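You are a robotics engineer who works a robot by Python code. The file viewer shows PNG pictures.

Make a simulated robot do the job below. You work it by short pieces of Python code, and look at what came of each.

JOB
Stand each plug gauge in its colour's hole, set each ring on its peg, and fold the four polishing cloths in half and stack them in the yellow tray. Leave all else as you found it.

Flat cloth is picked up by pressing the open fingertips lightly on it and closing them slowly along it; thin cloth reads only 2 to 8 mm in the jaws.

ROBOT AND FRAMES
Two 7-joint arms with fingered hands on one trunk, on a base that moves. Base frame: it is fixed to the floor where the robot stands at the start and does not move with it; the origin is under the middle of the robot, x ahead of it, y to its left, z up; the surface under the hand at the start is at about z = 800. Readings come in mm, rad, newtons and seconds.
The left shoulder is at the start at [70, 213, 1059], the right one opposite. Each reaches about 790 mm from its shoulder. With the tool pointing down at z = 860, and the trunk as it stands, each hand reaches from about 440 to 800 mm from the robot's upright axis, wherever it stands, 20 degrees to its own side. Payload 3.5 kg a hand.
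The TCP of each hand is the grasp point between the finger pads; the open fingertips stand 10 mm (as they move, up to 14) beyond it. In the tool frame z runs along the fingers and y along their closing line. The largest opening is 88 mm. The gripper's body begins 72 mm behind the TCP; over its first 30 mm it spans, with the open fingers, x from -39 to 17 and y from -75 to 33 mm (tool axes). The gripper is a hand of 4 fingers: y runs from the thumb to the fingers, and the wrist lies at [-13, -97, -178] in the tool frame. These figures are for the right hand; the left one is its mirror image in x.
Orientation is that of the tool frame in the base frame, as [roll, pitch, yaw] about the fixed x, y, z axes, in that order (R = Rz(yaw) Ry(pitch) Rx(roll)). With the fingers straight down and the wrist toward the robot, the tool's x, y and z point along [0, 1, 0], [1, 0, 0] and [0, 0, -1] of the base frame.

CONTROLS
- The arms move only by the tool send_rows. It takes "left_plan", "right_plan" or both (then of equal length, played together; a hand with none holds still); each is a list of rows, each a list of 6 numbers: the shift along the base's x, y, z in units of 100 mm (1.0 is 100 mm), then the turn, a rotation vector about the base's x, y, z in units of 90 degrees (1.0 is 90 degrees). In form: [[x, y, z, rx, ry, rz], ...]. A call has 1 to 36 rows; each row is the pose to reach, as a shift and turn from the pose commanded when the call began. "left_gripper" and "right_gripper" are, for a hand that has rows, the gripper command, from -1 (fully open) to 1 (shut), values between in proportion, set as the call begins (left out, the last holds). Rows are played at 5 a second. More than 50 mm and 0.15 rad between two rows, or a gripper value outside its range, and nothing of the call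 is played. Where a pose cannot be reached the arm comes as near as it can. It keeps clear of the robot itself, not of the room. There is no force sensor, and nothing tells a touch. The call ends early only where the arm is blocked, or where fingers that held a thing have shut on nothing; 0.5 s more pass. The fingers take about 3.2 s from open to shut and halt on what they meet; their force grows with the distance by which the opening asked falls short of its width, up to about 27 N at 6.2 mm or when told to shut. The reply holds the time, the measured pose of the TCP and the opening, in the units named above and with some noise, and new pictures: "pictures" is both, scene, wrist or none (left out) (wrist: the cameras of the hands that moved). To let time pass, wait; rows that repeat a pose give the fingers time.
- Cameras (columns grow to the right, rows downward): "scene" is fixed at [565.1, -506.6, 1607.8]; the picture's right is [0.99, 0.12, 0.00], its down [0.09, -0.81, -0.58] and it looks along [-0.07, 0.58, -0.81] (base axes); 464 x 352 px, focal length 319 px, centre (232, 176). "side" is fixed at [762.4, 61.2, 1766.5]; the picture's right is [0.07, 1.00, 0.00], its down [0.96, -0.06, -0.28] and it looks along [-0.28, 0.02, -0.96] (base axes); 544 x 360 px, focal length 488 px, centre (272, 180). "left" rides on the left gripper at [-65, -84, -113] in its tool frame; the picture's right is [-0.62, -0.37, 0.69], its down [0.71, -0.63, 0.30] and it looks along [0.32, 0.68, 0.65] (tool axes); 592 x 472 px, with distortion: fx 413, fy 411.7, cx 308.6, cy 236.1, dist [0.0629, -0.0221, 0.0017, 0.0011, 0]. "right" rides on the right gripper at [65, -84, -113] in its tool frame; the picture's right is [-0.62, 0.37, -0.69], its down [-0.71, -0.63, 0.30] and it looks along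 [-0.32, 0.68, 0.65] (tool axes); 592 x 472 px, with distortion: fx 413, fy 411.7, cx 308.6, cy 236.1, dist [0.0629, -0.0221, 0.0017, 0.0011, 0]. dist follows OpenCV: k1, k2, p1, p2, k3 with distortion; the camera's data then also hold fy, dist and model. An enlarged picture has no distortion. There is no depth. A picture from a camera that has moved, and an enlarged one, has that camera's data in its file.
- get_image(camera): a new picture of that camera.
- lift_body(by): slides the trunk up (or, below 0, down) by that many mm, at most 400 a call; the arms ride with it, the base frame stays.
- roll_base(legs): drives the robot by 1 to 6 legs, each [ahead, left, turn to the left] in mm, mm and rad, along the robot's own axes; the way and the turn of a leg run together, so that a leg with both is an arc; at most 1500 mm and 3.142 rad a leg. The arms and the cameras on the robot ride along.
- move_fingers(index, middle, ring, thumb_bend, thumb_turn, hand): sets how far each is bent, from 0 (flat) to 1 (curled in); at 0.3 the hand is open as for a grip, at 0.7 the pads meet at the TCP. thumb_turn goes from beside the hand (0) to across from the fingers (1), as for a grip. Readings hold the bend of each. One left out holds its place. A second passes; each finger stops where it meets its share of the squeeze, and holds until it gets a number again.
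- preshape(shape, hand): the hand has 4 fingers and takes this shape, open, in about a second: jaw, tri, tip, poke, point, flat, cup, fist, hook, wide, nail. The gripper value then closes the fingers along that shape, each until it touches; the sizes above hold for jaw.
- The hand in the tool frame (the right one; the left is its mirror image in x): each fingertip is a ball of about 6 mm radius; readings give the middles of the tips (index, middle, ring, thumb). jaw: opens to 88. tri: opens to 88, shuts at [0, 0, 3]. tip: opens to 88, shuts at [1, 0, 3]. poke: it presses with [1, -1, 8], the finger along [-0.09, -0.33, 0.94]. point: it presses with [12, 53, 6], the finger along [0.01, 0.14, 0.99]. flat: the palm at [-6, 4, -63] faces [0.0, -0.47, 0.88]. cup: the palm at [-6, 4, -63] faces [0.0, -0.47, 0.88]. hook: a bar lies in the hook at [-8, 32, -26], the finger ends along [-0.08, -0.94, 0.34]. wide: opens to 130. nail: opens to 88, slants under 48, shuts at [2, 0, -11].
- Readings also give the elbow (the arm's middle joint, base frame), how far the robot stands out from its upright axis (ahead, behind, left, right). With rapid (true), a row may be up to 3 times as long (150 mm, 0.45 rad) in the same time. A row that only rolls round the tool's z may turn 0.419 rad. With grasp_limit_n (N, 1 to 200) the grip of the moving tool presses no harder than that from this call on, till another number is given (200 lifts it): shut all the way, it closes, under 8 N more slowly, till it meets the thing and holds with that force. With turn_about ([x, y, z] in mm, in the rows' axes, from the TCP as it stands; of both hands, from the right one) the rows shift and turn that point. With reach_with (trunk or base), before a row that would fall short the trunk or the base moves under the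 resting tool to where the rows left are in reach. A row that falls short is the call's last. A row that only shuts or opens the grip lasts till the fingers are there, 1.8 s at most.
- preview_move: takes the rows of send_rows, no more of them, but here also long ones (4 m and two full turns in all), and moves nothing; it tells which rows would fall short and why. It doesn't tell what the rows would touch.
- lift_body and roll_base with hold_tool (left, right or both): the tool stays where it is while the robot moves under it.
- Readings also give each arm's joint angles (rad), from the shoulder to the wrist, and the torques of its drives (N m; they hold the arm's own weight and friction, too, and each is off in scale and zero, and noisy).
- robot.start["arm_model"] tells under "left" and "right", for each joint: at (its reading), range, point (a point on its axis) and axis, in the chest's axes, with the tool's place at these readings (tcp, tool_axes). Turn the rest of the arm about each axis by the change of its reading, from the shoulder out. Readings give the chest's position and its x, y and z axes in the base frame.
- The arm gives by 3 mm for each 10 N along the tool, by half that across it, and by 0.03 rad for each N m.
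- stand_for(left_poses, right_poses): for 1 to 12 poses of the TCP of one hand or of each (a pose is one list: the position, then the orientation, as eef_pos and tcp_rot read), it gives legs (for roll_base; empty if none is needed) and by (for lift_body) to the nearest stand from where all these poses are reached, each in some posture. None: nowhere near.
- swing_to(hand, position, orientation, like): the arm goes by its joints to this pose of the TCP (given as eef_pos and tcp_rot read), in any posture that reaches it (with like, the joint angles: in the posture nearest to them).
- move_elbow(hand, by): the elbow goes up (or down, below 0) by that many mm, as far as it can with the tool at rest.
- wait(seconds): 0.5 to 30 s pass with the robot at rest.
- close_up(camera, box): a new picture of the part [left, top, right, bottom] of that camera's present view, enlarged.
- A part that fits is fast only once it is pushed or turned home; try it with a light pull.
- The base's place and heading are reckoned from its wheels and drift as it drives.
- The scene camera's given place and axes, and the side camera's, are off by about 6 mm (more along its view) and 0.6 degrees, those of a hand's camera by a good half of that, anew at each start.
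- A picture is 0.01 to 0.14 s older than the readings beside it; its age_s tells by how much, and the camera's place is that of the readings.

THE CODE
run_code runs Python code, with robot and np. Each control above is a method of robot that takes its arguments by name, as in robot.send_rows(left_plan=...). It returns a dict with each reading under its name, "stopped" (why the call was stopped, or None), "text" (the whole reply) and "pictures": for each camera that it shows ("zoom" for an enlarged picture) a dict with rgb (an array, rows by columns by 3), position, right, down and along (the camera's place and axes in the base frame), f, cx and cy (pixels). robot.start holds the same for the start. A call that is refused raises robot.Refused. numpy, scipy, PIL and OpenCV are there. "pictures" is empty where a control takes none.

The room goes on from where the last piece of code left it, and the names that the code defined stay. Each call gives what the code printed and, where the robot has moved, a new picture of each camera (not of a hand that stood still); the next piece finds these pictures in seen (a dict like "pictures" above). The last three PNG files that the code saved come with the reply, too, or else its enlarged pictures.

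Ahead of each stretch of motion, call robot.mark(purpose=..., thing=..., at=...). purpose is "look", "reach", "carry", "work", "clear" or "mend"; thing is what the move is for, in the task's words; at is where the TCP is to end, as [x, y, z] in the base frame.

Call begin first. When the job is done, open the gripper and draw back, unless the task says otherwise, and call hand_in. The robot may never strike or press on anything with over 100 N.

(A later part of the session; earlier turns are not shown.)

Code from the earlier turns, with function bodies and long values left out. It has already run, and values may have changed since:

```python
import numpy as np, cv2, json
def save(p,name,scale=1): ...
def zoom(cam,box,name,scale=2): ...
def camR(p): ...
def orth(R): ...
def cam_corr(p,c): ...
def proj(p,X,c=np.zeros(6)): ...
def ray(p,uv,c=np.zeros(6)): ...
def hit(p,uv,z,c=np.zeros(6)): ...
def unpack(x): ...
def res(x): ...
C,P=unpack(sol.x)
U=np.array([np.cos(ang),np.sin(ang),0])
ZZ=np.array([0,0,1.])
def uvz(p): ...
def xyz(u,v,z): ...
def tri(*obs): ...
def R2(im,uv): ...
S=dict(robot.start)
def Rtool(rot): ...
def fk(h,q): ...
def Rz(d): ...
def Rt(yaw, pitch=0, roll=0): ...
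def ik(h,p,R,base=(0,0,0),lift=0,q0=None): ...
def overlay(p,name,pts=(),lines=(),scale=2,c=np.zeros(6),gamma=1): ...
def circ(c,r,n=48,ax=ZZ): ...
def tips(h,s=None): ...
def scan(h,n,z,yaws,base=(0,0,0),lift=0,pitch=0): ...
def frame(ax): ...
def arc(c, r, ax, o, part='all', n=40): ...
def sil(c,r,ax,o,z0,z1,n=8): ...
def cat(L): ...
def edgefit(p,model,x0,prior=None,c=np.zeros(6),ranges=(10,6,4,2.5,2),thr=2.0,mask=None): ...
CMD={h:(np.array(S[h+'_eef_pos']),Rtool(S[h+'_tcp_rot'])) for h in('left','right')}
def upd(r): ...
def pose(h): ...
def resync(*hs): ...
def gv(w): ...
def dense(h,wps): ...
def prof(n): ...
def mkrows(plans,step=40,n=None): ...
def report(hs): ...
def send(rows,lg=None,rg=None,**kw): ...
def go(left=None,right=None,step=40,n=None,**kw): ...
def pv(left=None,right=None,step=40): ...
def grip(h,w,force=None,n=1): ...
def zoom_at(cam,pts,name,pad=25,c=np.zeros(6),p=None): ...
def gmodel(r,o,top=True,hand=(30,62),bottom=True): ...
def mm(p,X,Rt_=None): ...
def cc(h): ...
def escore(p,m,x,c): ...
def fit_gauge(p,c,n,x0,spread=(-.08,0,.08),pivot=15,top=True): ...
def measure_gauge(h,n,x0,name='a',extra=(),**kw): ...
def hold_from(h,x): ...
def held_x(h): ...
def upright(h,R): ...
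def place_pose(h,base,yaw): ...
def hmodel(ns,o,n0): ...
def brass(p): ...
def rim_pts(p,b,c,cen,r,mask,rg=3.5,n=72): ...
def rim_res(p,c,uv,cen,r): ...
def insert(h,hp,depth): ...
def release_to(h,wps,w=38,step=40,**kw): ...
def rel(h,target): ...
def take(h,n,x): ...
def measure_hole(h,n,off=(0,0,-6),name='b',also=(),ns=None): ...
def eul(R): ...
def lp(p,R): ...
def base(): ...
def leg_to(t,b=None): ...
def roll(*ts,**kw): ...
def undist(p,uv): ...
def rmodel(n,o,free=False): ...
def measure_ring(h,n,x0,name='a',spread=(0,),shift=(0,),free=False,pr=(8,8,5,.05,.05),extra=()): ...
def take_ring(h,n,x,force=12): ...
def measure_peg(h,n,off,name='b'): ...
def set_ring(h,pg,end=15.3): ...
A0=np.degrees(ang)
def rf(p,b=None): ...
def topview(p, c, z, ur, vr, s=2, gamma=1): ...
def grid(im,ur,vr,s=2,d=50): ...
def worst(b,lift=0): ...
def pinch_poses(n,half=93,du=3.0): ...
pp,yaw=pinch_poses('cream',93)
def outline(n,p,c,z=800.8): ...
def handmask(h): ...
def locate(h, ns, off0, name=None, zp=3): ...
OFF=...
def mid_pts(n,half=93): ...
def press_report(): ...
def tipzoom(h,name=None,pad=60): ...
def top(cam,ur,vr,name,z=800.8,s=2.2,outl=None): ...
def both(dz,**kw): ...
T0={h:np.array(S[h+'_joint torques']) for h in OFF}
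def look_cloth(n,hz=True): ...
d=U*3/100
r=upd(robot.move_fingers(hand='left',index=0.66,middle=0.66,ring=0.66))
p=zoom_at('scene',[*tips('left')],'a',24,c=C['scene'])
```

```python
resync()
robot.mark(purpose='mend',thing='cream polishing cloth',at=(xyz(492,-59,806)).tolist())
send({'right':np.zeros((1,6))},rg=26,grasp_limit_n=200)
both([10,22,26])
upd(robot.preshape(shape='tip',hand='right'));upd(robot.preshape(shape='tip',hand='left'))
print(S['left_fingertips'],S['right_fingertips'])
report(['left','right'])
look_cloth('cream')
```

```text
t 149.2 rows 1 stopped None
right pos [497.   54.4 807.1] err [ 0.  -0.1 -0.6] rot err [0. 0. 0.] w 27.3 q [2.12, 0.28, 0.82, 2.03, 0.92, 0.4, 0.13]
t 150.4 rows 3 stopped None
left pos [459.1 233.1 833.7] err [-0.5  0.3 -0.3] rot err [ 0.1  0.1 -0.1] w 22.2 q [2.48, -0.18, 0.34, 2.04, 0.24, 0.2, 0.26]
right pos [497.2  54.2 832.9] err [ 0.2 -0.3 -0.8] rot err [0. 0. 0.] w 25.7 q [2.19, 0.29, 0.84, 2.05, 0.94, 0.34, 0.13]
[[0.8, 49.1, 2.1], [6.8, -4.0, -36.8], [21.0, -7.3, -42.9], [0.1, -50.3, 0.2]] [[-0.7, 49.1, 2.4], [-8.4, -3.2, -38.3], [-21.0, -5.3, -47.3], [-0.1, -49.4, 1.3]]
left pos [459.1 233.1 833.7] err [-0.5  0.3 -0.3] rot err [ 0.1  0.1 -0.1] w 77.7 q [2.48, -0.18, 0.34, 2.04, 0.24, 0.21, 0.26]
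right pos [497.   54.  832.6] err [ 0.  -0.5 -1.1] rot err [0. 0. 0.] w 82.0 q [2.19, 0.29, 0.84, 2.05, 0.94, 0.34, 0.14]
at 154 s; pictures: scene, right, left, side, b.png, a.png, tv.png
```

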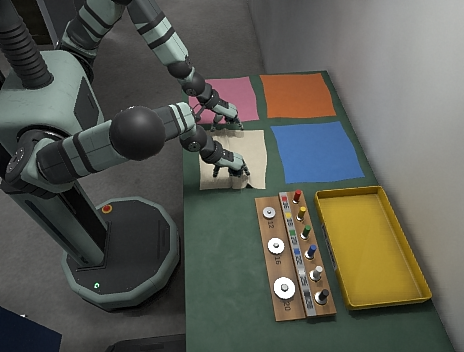

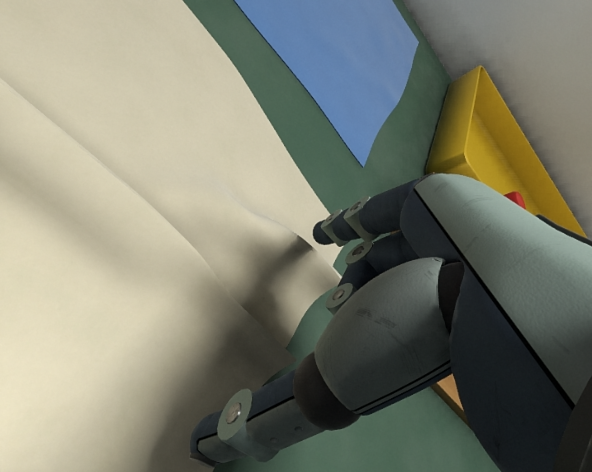

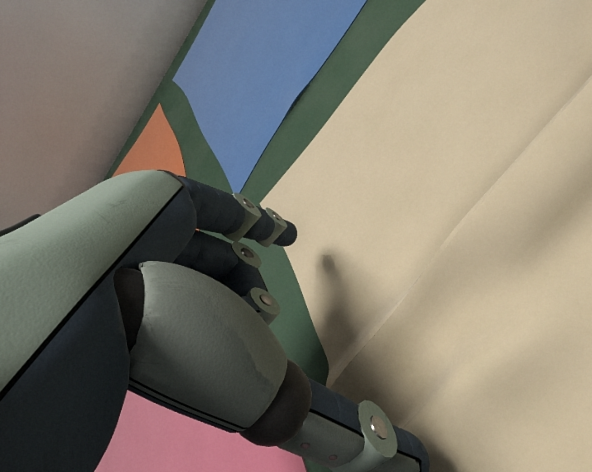

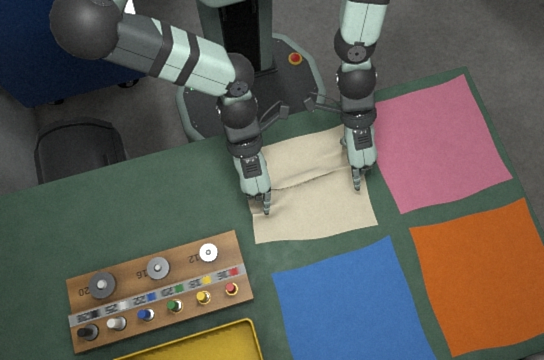

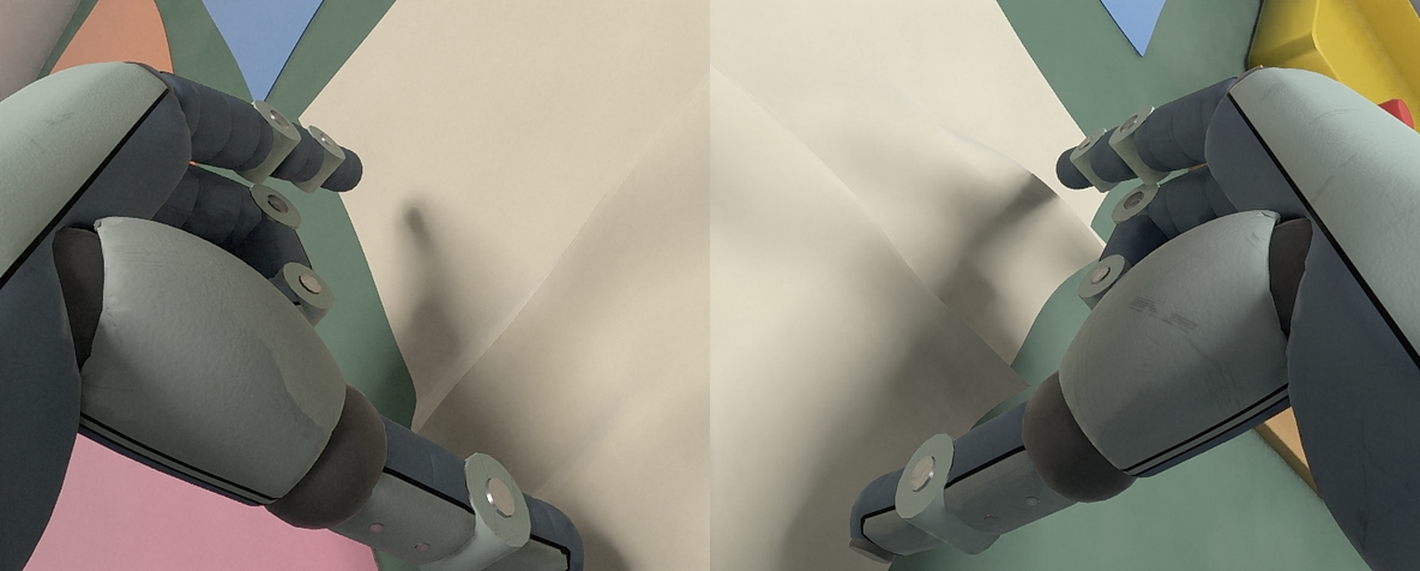

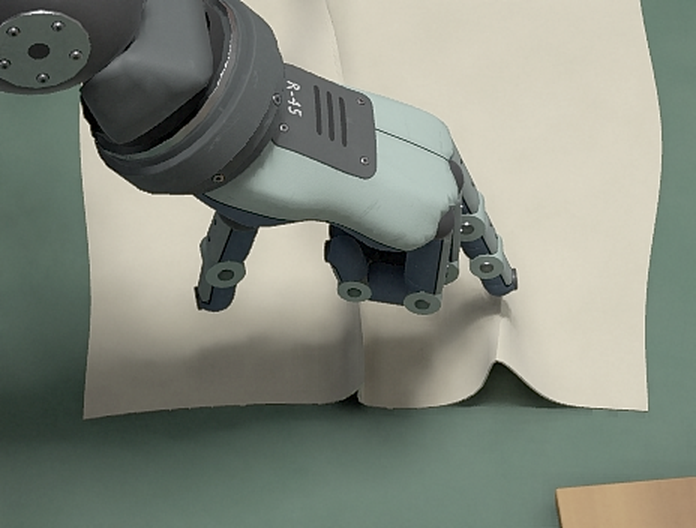

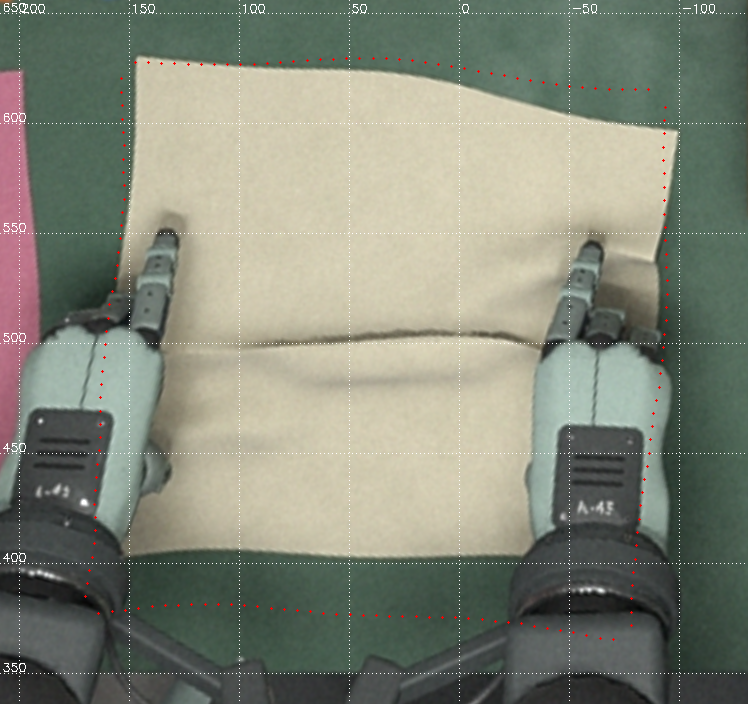

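```python
resync()
Rp=Rt(yaw,10)
T0={h:np.array(S[h+'_joint torques']) for h in OFF};E0={h:np.zeros(3) for h in OFF}
tg={'right':xyz(494,-57,800+17.8)+OFF['right'],'left':xyz(486,127,800+17.8)+OFF['left']}
robot.mark(purpose='mend',thing='cream polishing cloth',at=(tg['right']-U*55).tolist())
go(left=[(tg['left']+ZZ*9,Rp),(tg['left'],Rp)],right=[(tg['right']+ZZ*9,Rp),(tg['right'],Rp)],step=14,n=6)
press_report()
look_cloth('cream')
```

```text
t 156.3 rows 8 stopped None
left pos [442.8 228.8 814.8] err [-0.2 -0.2  1.1] rot err [-0.4 -0.2  0.2] w 78.3 q [2.38, -0.17, 0.44, 2.18, 0.47, 0.58, 0.4]
right pos [493.9  55.3 813.8] err [0.  0.1 0.9] rot err [ 0.  -0.  -0.2] w 81.9 q [2.13, 0.2, 0.79, 2.14, 1.0, 0.63, 0.34]
right rise [0.  0.1 0.9] dtorque [-0.9  0.8 -0.9  0.7  0.1 -0.2 -0.1] [[-0.7, 49.1, 2.4], [-8.4, -3.2, -38.3], [-21.0, -5.3, -47.3], [-0.1, -49.4, 1.3]]
left rise [-0.2 -0.2  1.1] dtorque [-0.8 -0.3  0.3  1.3  0.1 -0.3 -0.1] [[-0.3, 49.6, 2.3], [7.6, -2.8, -39.7], [21.4, -5.7, -46.3], [-1.4, -50.2, 0.8]]
at 158 s; pictures: scene, right, left, side, b.png, a.png, tv.png
```

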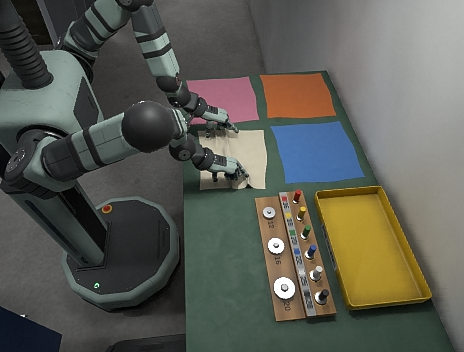

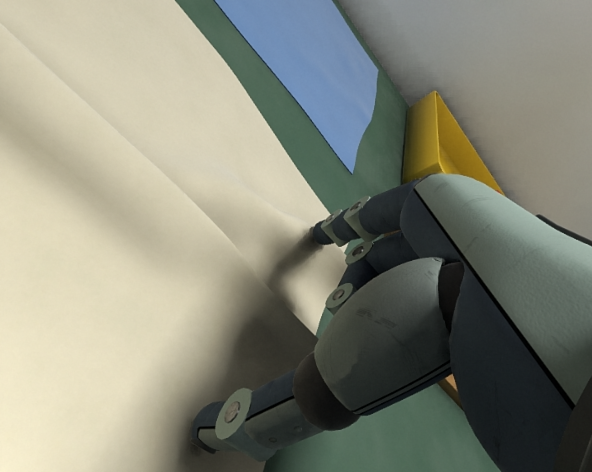

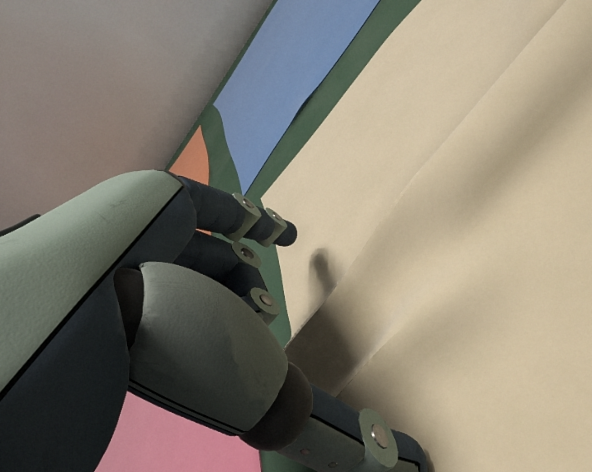

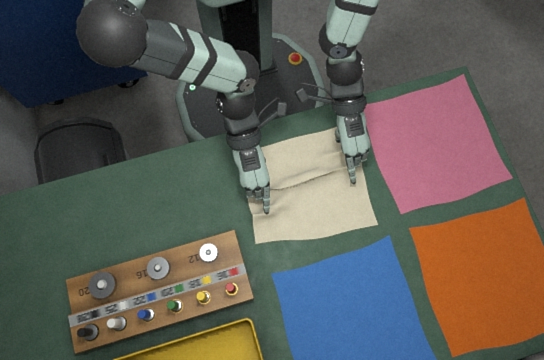

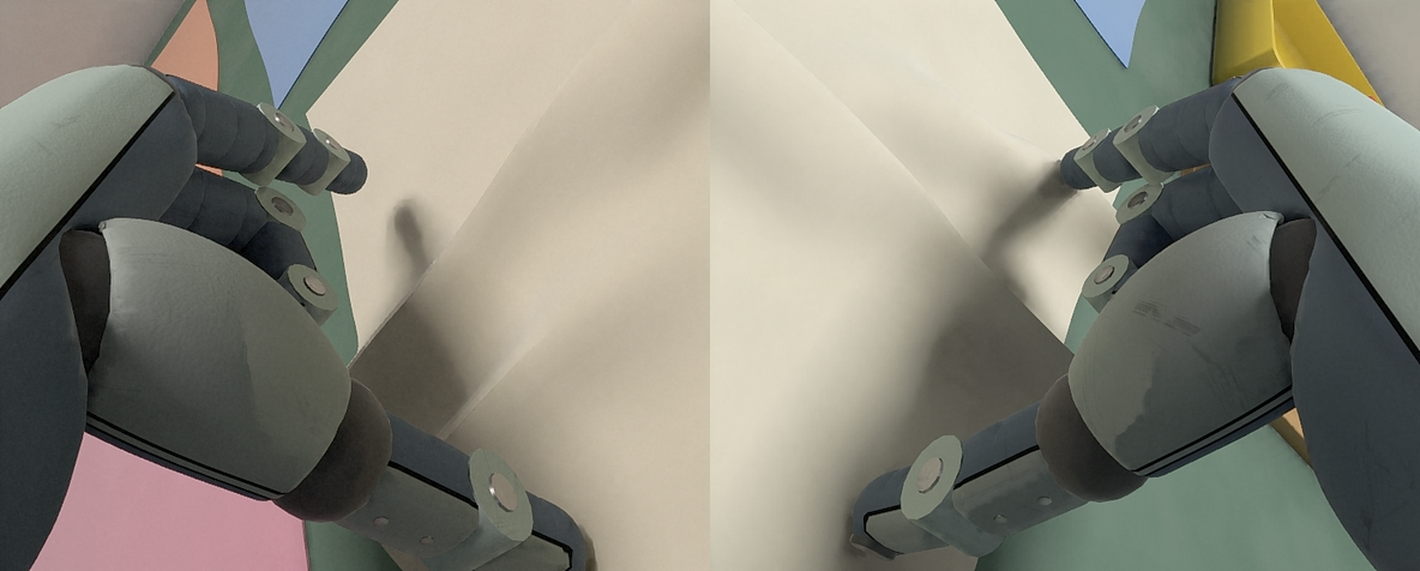

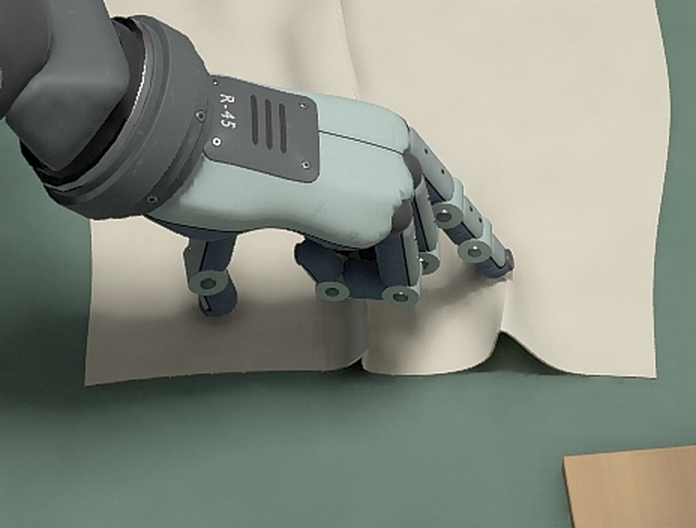

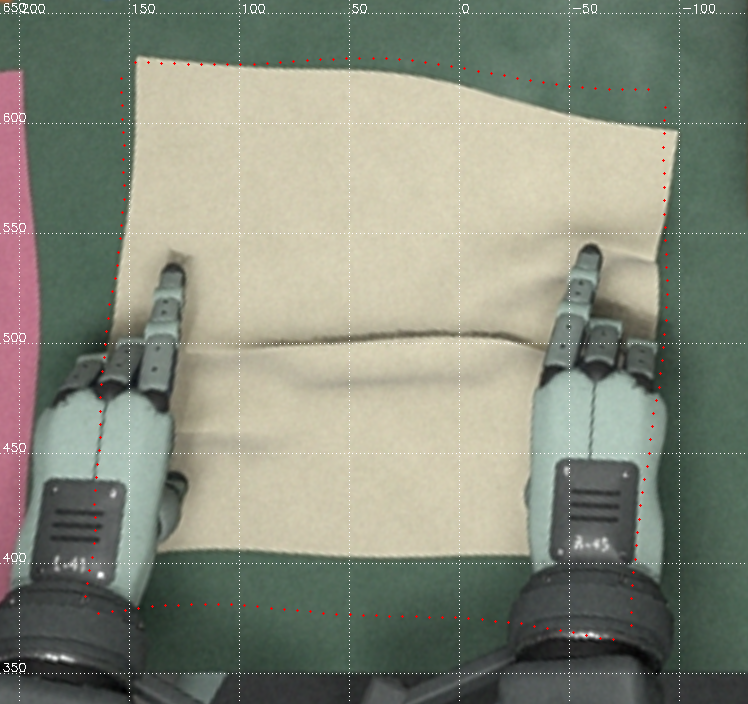

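```python
W=dict(left=[CMD['left'][0]-U*27],right=[CMD['right'][0]-U*52])
pv(**W)
go(**W,step=7)
press_report()
look_cloth('cream')
```

```text
every row is in reach
left fingertips at the last pose, as now bent (base frame): [[465.0, 231.0, 821.0], [405.0, 229.0, 853.0], [399.0, 241.0, 858.0], [368.0, 213.0, 804.0]]
right fingertips at the last pose, as now bent (base frame): [[491.0, 52.0, 820.0], [435.0, 34.0, 851.0], [433.0, 20.0, 858.0], [399.0, 36.0, 804.0]]
t 162.7 rows 10 stopped None
left pos [416.6 223.1 814.7] err [-0.1  0.1  1. ] rot err [-0.4 -0.1  0. ] w 72.9 q [2.39, -0.18, 0.49, 2.28, 0.56, 0.64, 0.5]
right pos [443.4  43.9 814.1] err [0.2 0.3 1.2] rot err [ 0.  -0.  -0.1] w 78.4 q [2.16, 0.09, 0.8, 2.33, 1.16, 0.66, 0.67]
right rise [0.2 0.3 1.2] dtorque [-2.   0.9 -1.4  1.2  0.5  0.   0.1] [[-0.7, 49.1, 2.4], [-8.4, -3.2, -38.3], [-21.0, -5.3, -47.3], [1.4, -48.5, 0.3]]
left rise [-0.1  0.1  1. ] dtorque [-1.7  0.1  0.7  2.  -0.  -0.3 -0. ] [[-0.3, 49.6, 2.3], [7.6, -2.8, -39.7], [21.4, -5.7, -46.3], [-1.9, -44.7, 1.6]]
at 165 s; pictures: scene, right, left, side, b.png, a.png, tv.png
```

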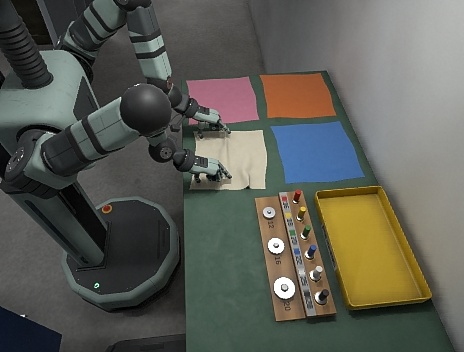

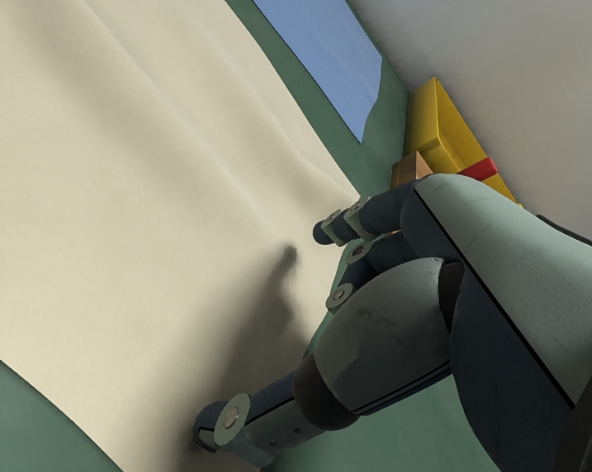

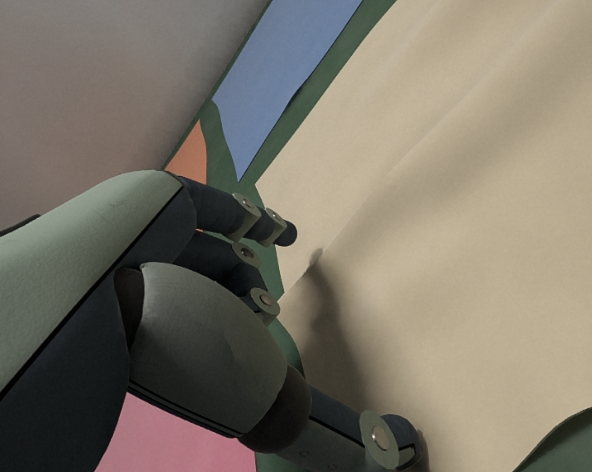

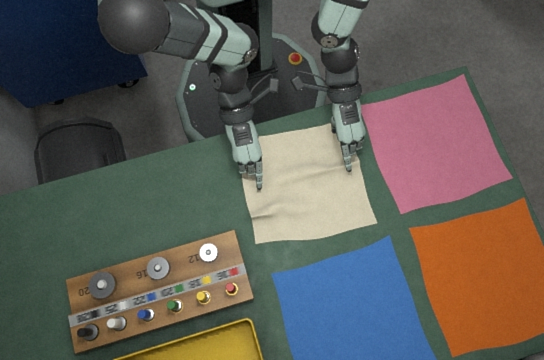

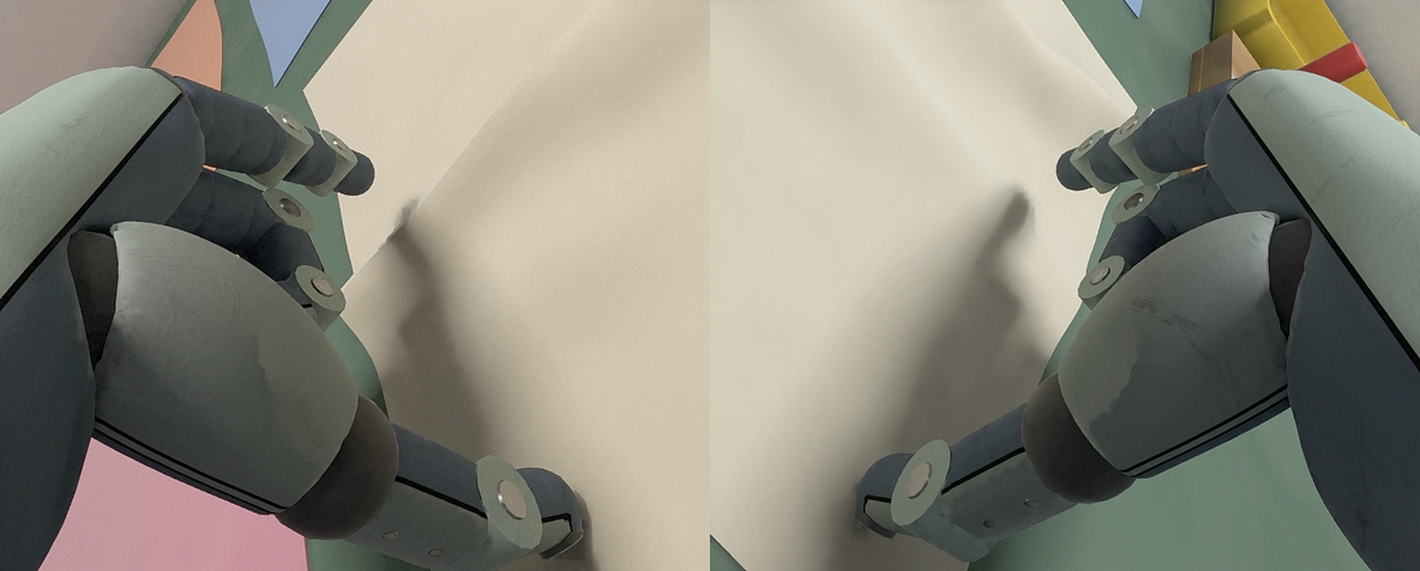

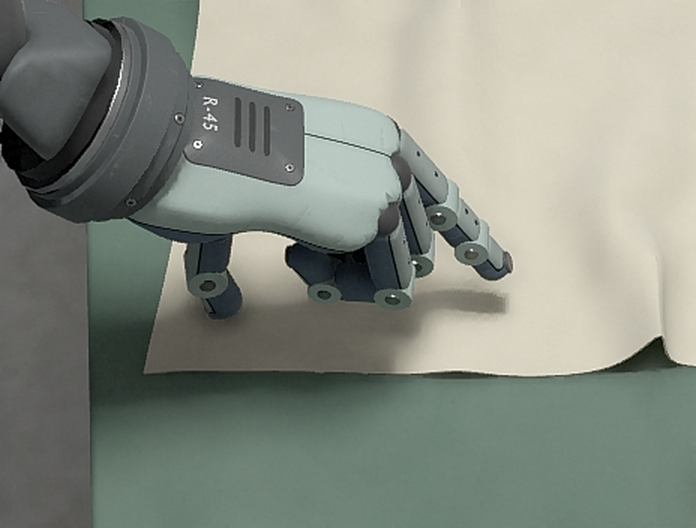

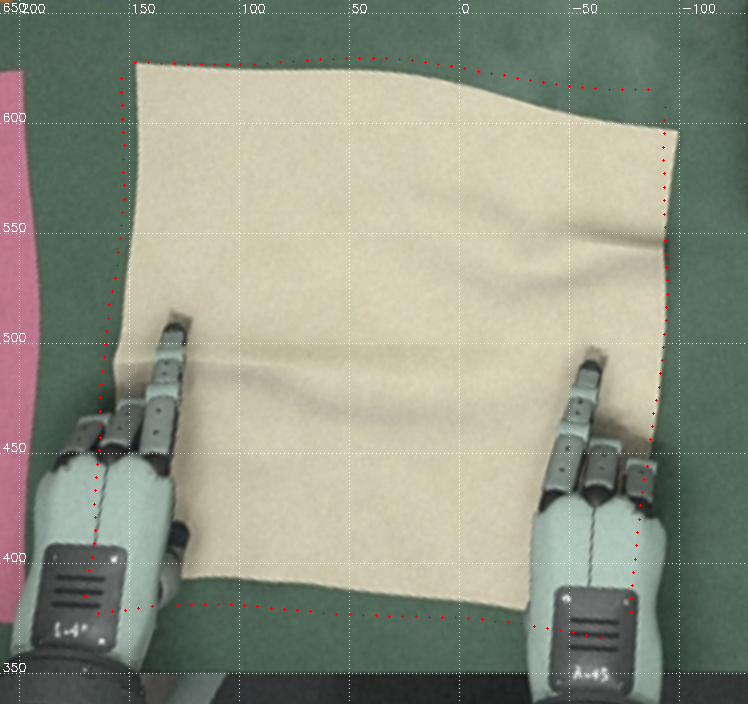

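```python
W=dict(left=[CMD['left'][0]-U*22],right=[CMD['right'][0]-U*26])
rows=mkrows(W,5);t=robot.preview_move(**{h+'_plan':k.tolist() for h,k in rows.items()})['text'];print(t);assert 'every row is in reach' in t
go(**W,step=5)
press_report()
look_cloth('cream')
```

```text
every row is in reach
left fingertips at the last pose, as now bent (base frame): [[444.0, 226.0, 821.0], [384.0, 224.0, 853.0], [378.0, 236.0, 858.0], [352.0, 209.0, 805.0]]
right fingertips at the last pose, as now bent (base frame): [[466.0, 46.0, 820.0], [410.0, 28.0, 851.0], [408.0, 15.0, 858.0], [373.0, 31.0, 804.0]]
t 168.8 rows 8 stopped None
left pos [395.5 218.1 814.6] err [ 0.3 -0.   0.9] rot err [-0.4 -0.1  0.2] w 73.8 q [2.38, -0.17, 0.57, 2.35, 0.69, 0.68, 0.6]
right pos [418.7  38.3 814.5] err [0.9 0.5 1.6] rot err [ 0.  -0.  -0.2] w 77.0 q [2.21, -0.03, 0.78, 2.43, 1.19, 0.66, 0.87]
right rise [0.9 0.5 1.6] dtorque [-4.8  0.6 -2.2  3.  -0.1 -0.5 -0. ] [[-0.7, 49.1, 2.4], [-8.4, -3.2, -38.3], [-21.0, -5.3, -47.3], [1.0, -43.2, 1.4]]
left rise [ 0.3 -0.   0.9] dtorque [-2.  -0.7  0.8  2.5  0.2 -0.3  0. ] [[-0.3, 49.6, 2.3], [7.6, -2.8, -39.7], [21.4, -5.7, -46.3], [-1.2, -46.6, 1.0]]
at 171 s; pictures: scene, right, left, side, b.png, a.png, tv.png
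```

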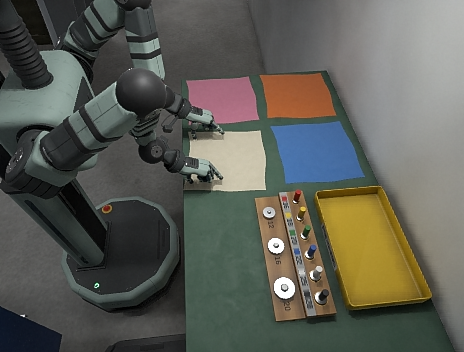

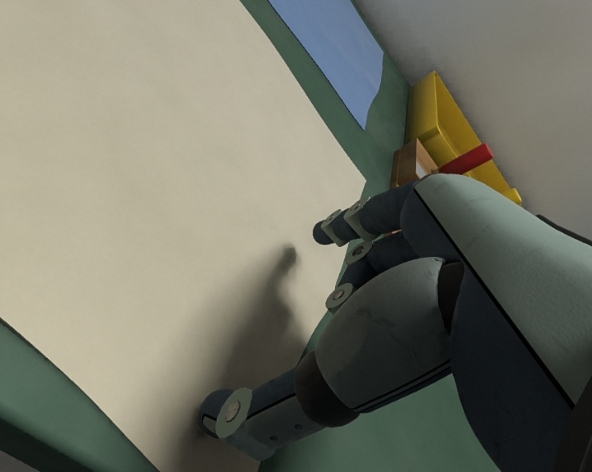

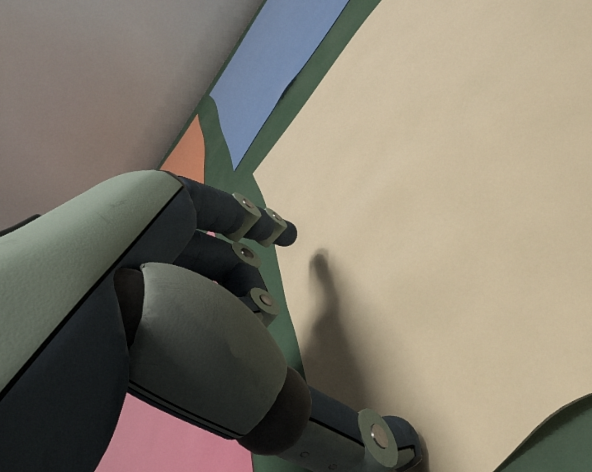

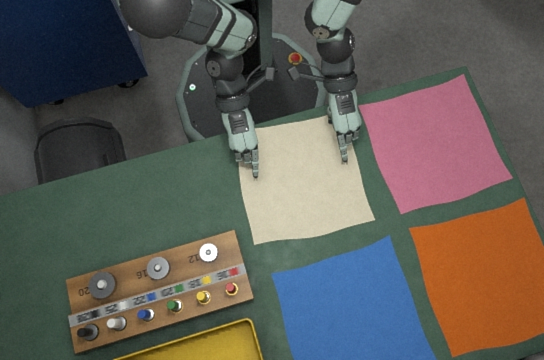

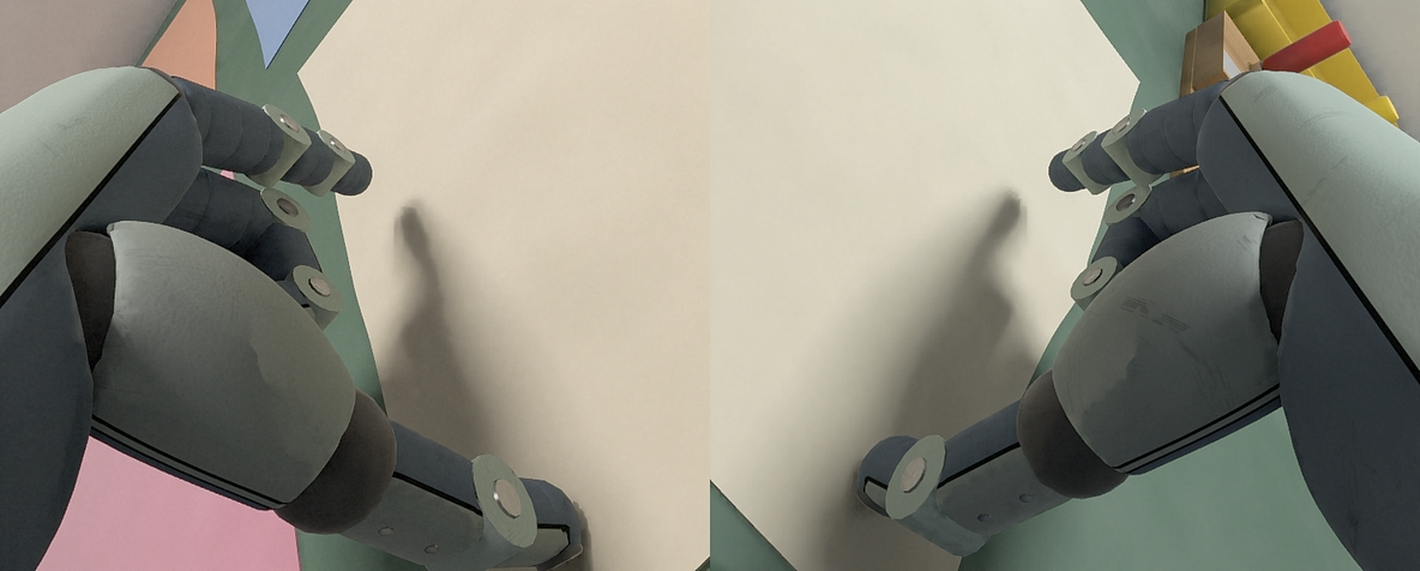

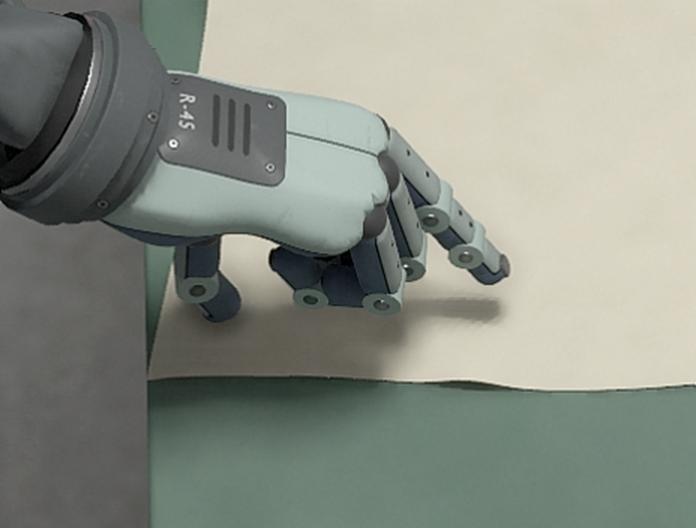

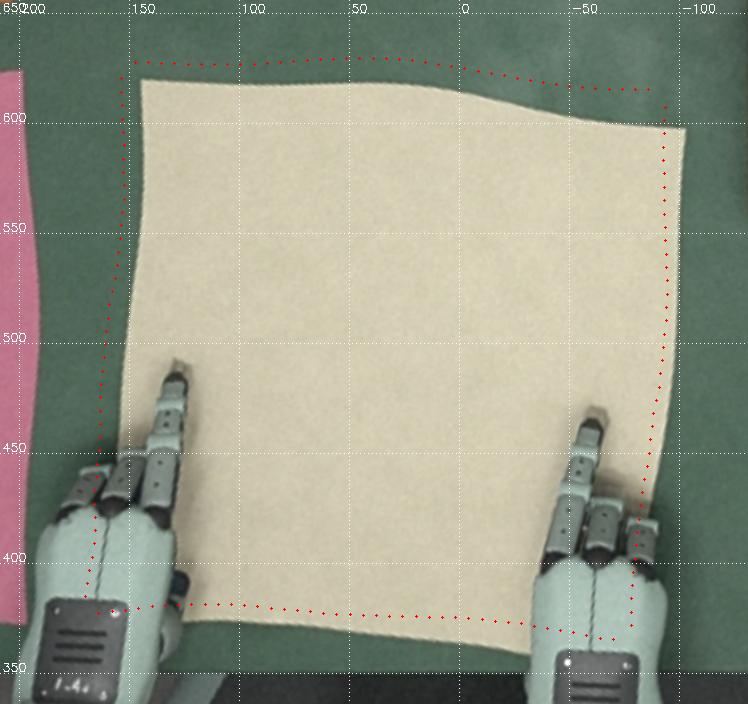

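```python
MP={'left':xyz(496,122.5,800),'right':xyz(477.5,-67.5,800)};yaw=A0-5.6;R=Rt(yaw)
robot.mark(purpose='reach',thing='cream polishing cloth',at=(MP['right']+OFF['right']+ZZ*10).tolist())
tg={h:MP[h]+OFF[h]+ZZ*10.0 for h in OFF}
go(**{h:[CMD[h][0]+ZZ*7+U*4,(tg[h]+ZZ*12-U*12,R),(tg[h]+ZZ*4,R),(tg[h],R)] for h in OFF},step=16)
T0={h:np.array(S[h+'_joint torques']) for h in OFF}
press_report()
look_cloth('cream')
```

```text
t 172.6 rows 8 stopped None
left pos [454.1 227.3 806.7] err [0.4 0.4 0.8] rot err [-0.1 -0.1 -0.2] w 81.0 q [2.32, -0.0, 0.5, 2.04, 0.45, 0.33, 0.12]
right pos [480.1  41.9 805.8] err [-0.   0.6  0.7] rot err [-0.   0.   0.2] w 87.8 q [2.17, 0.24, 0.76, 2.12, 0.92, 0.42, 0.27]
right rise [-0.   0.6  0.7] dtorque [0. 0. 0. 0. 0. 0. 0.] [[-0.7, 49.1, 2.4], [-8.4, -3.2, -38.3], [-21.0, -5.3, -47.3], [-0.4, -50.4, 0.2]]
left rise [0.4 0.4 0.8] dtorque [0. 0. 0. 0. 0. 0. 0.] [[-0.3, 49.6, 2.3], [7.6, -2.8, -39.7], [21.4, -5.7, -46.3], [0.0, -49.8, 1.0]]
at 174 s; pictures: scene, right, left, side, b.png, a.png, tv.png
```

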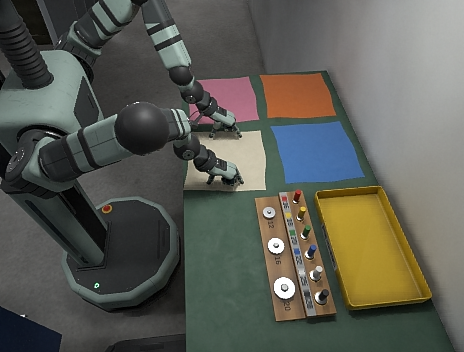

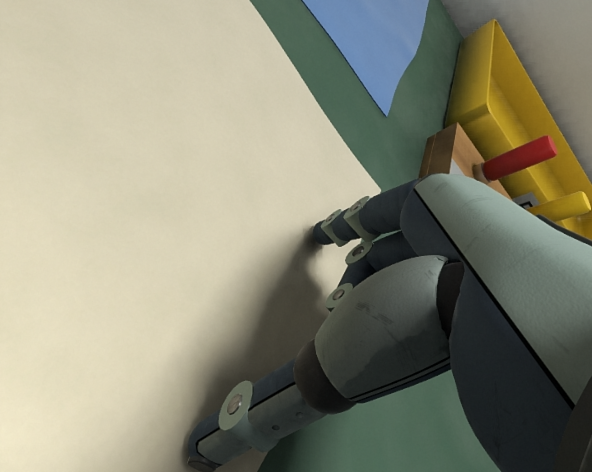

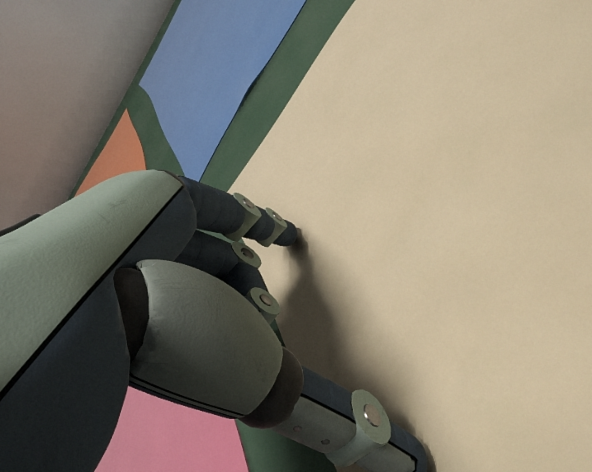

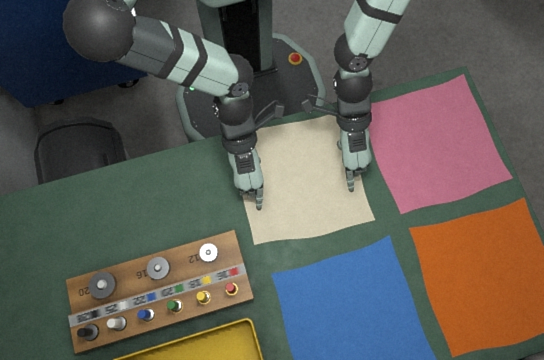

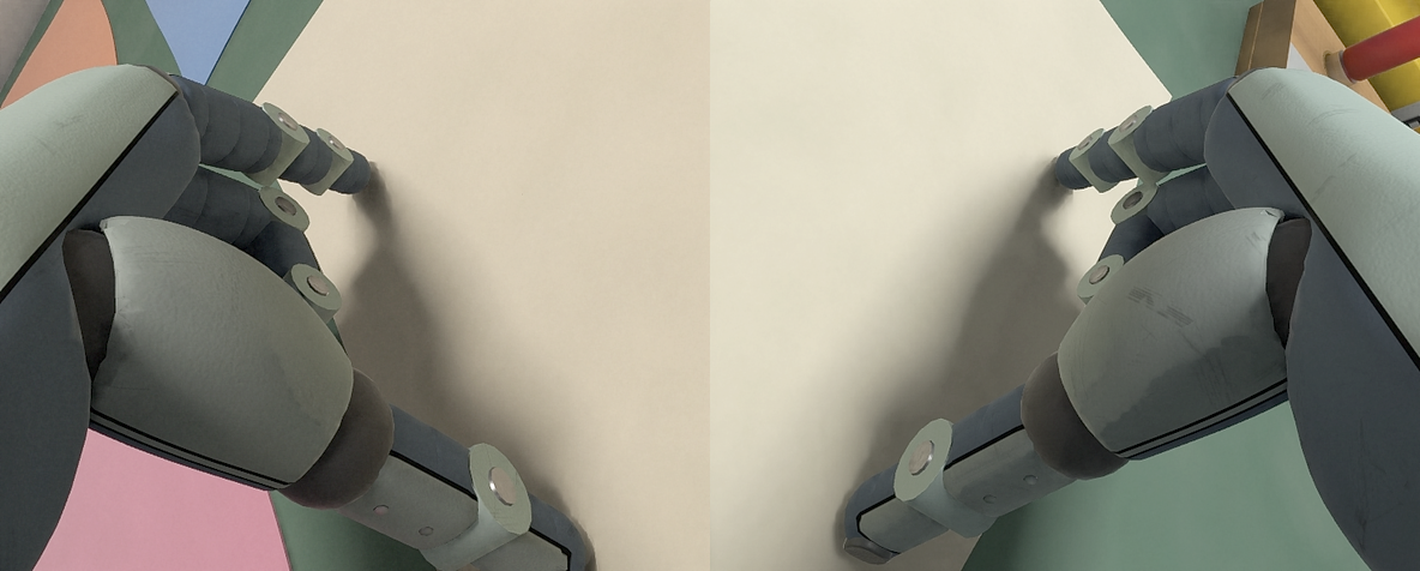

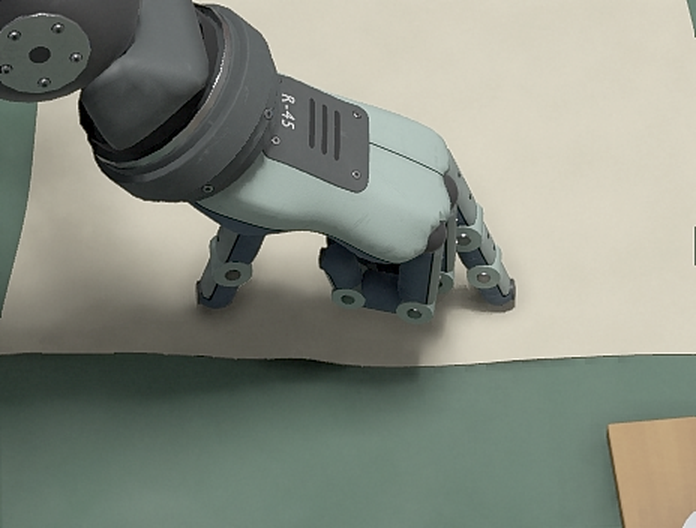

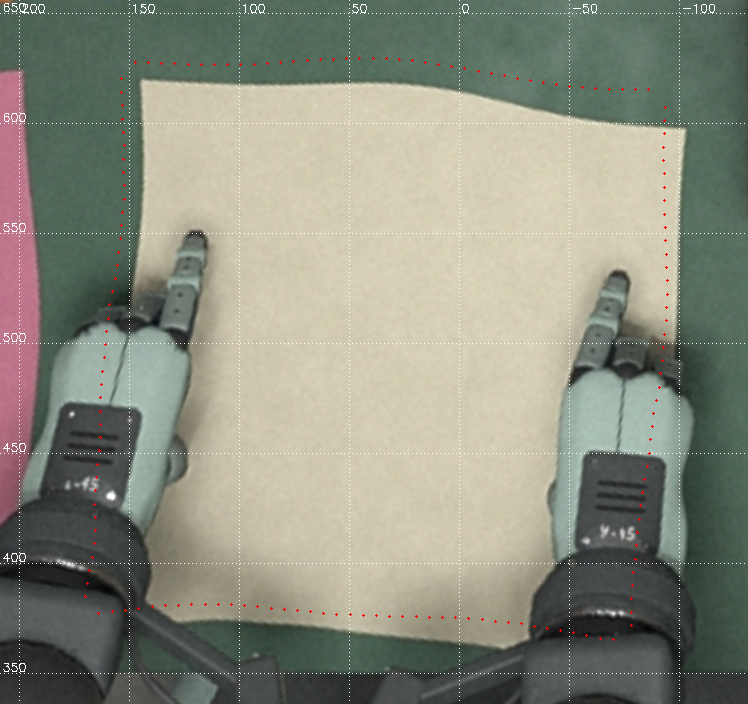

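```python
robot.mark(purpose='work',thing='cream polishing cloth',at=pose('right')[0].tolist())
both(np.linspace(0,1.0,20),lg=0,rg=0,grasp_limit_n=7)
press_report()
look_cloth('cream')
```

```text
t 183.4 rows 20 stopped None
left pos [452.5 226.2 808.3] err [-1.2 -0.7  1.4] rot err [-0.2 -0.1 -0.3] w 6.8 q [2.32, -0.0, 0.5, 2.04, 0.45, 0.32, 0.12]
right pos [480.1  41.9 807.5] err [-0.   0.6  1.4] rot err [ 0.1 -0.1  0.1] w 7.2 q [2.17, 0.24, 0.76, 2.12, 0.92, 0.42, 0.27]
right rise [-0.   0.6  1.4] dtorque [-1.3  0.1 -0.5  0.8  0.  -0.4  0. ] [[1.0, 5.3, 1.8], [-6.9, -2.2, -48.8], [-20.9, -3.0, -54.9], [-0.1, -7.3, 1.8]]
left rise [-1.2 -0.7  1.4] dtorque [-0.1  0.5 -0.9 -0.6  0.4  0.4  0. ] [[-1.4, 2.6, 1.0], [7.8, -0.8, -48.9], [21.0, -2.9, -56.0], [-0.1, -10.7, 1.7]]
at 183 s; pictures: scene, right, left, side, b.png, a.png, tv.png
```

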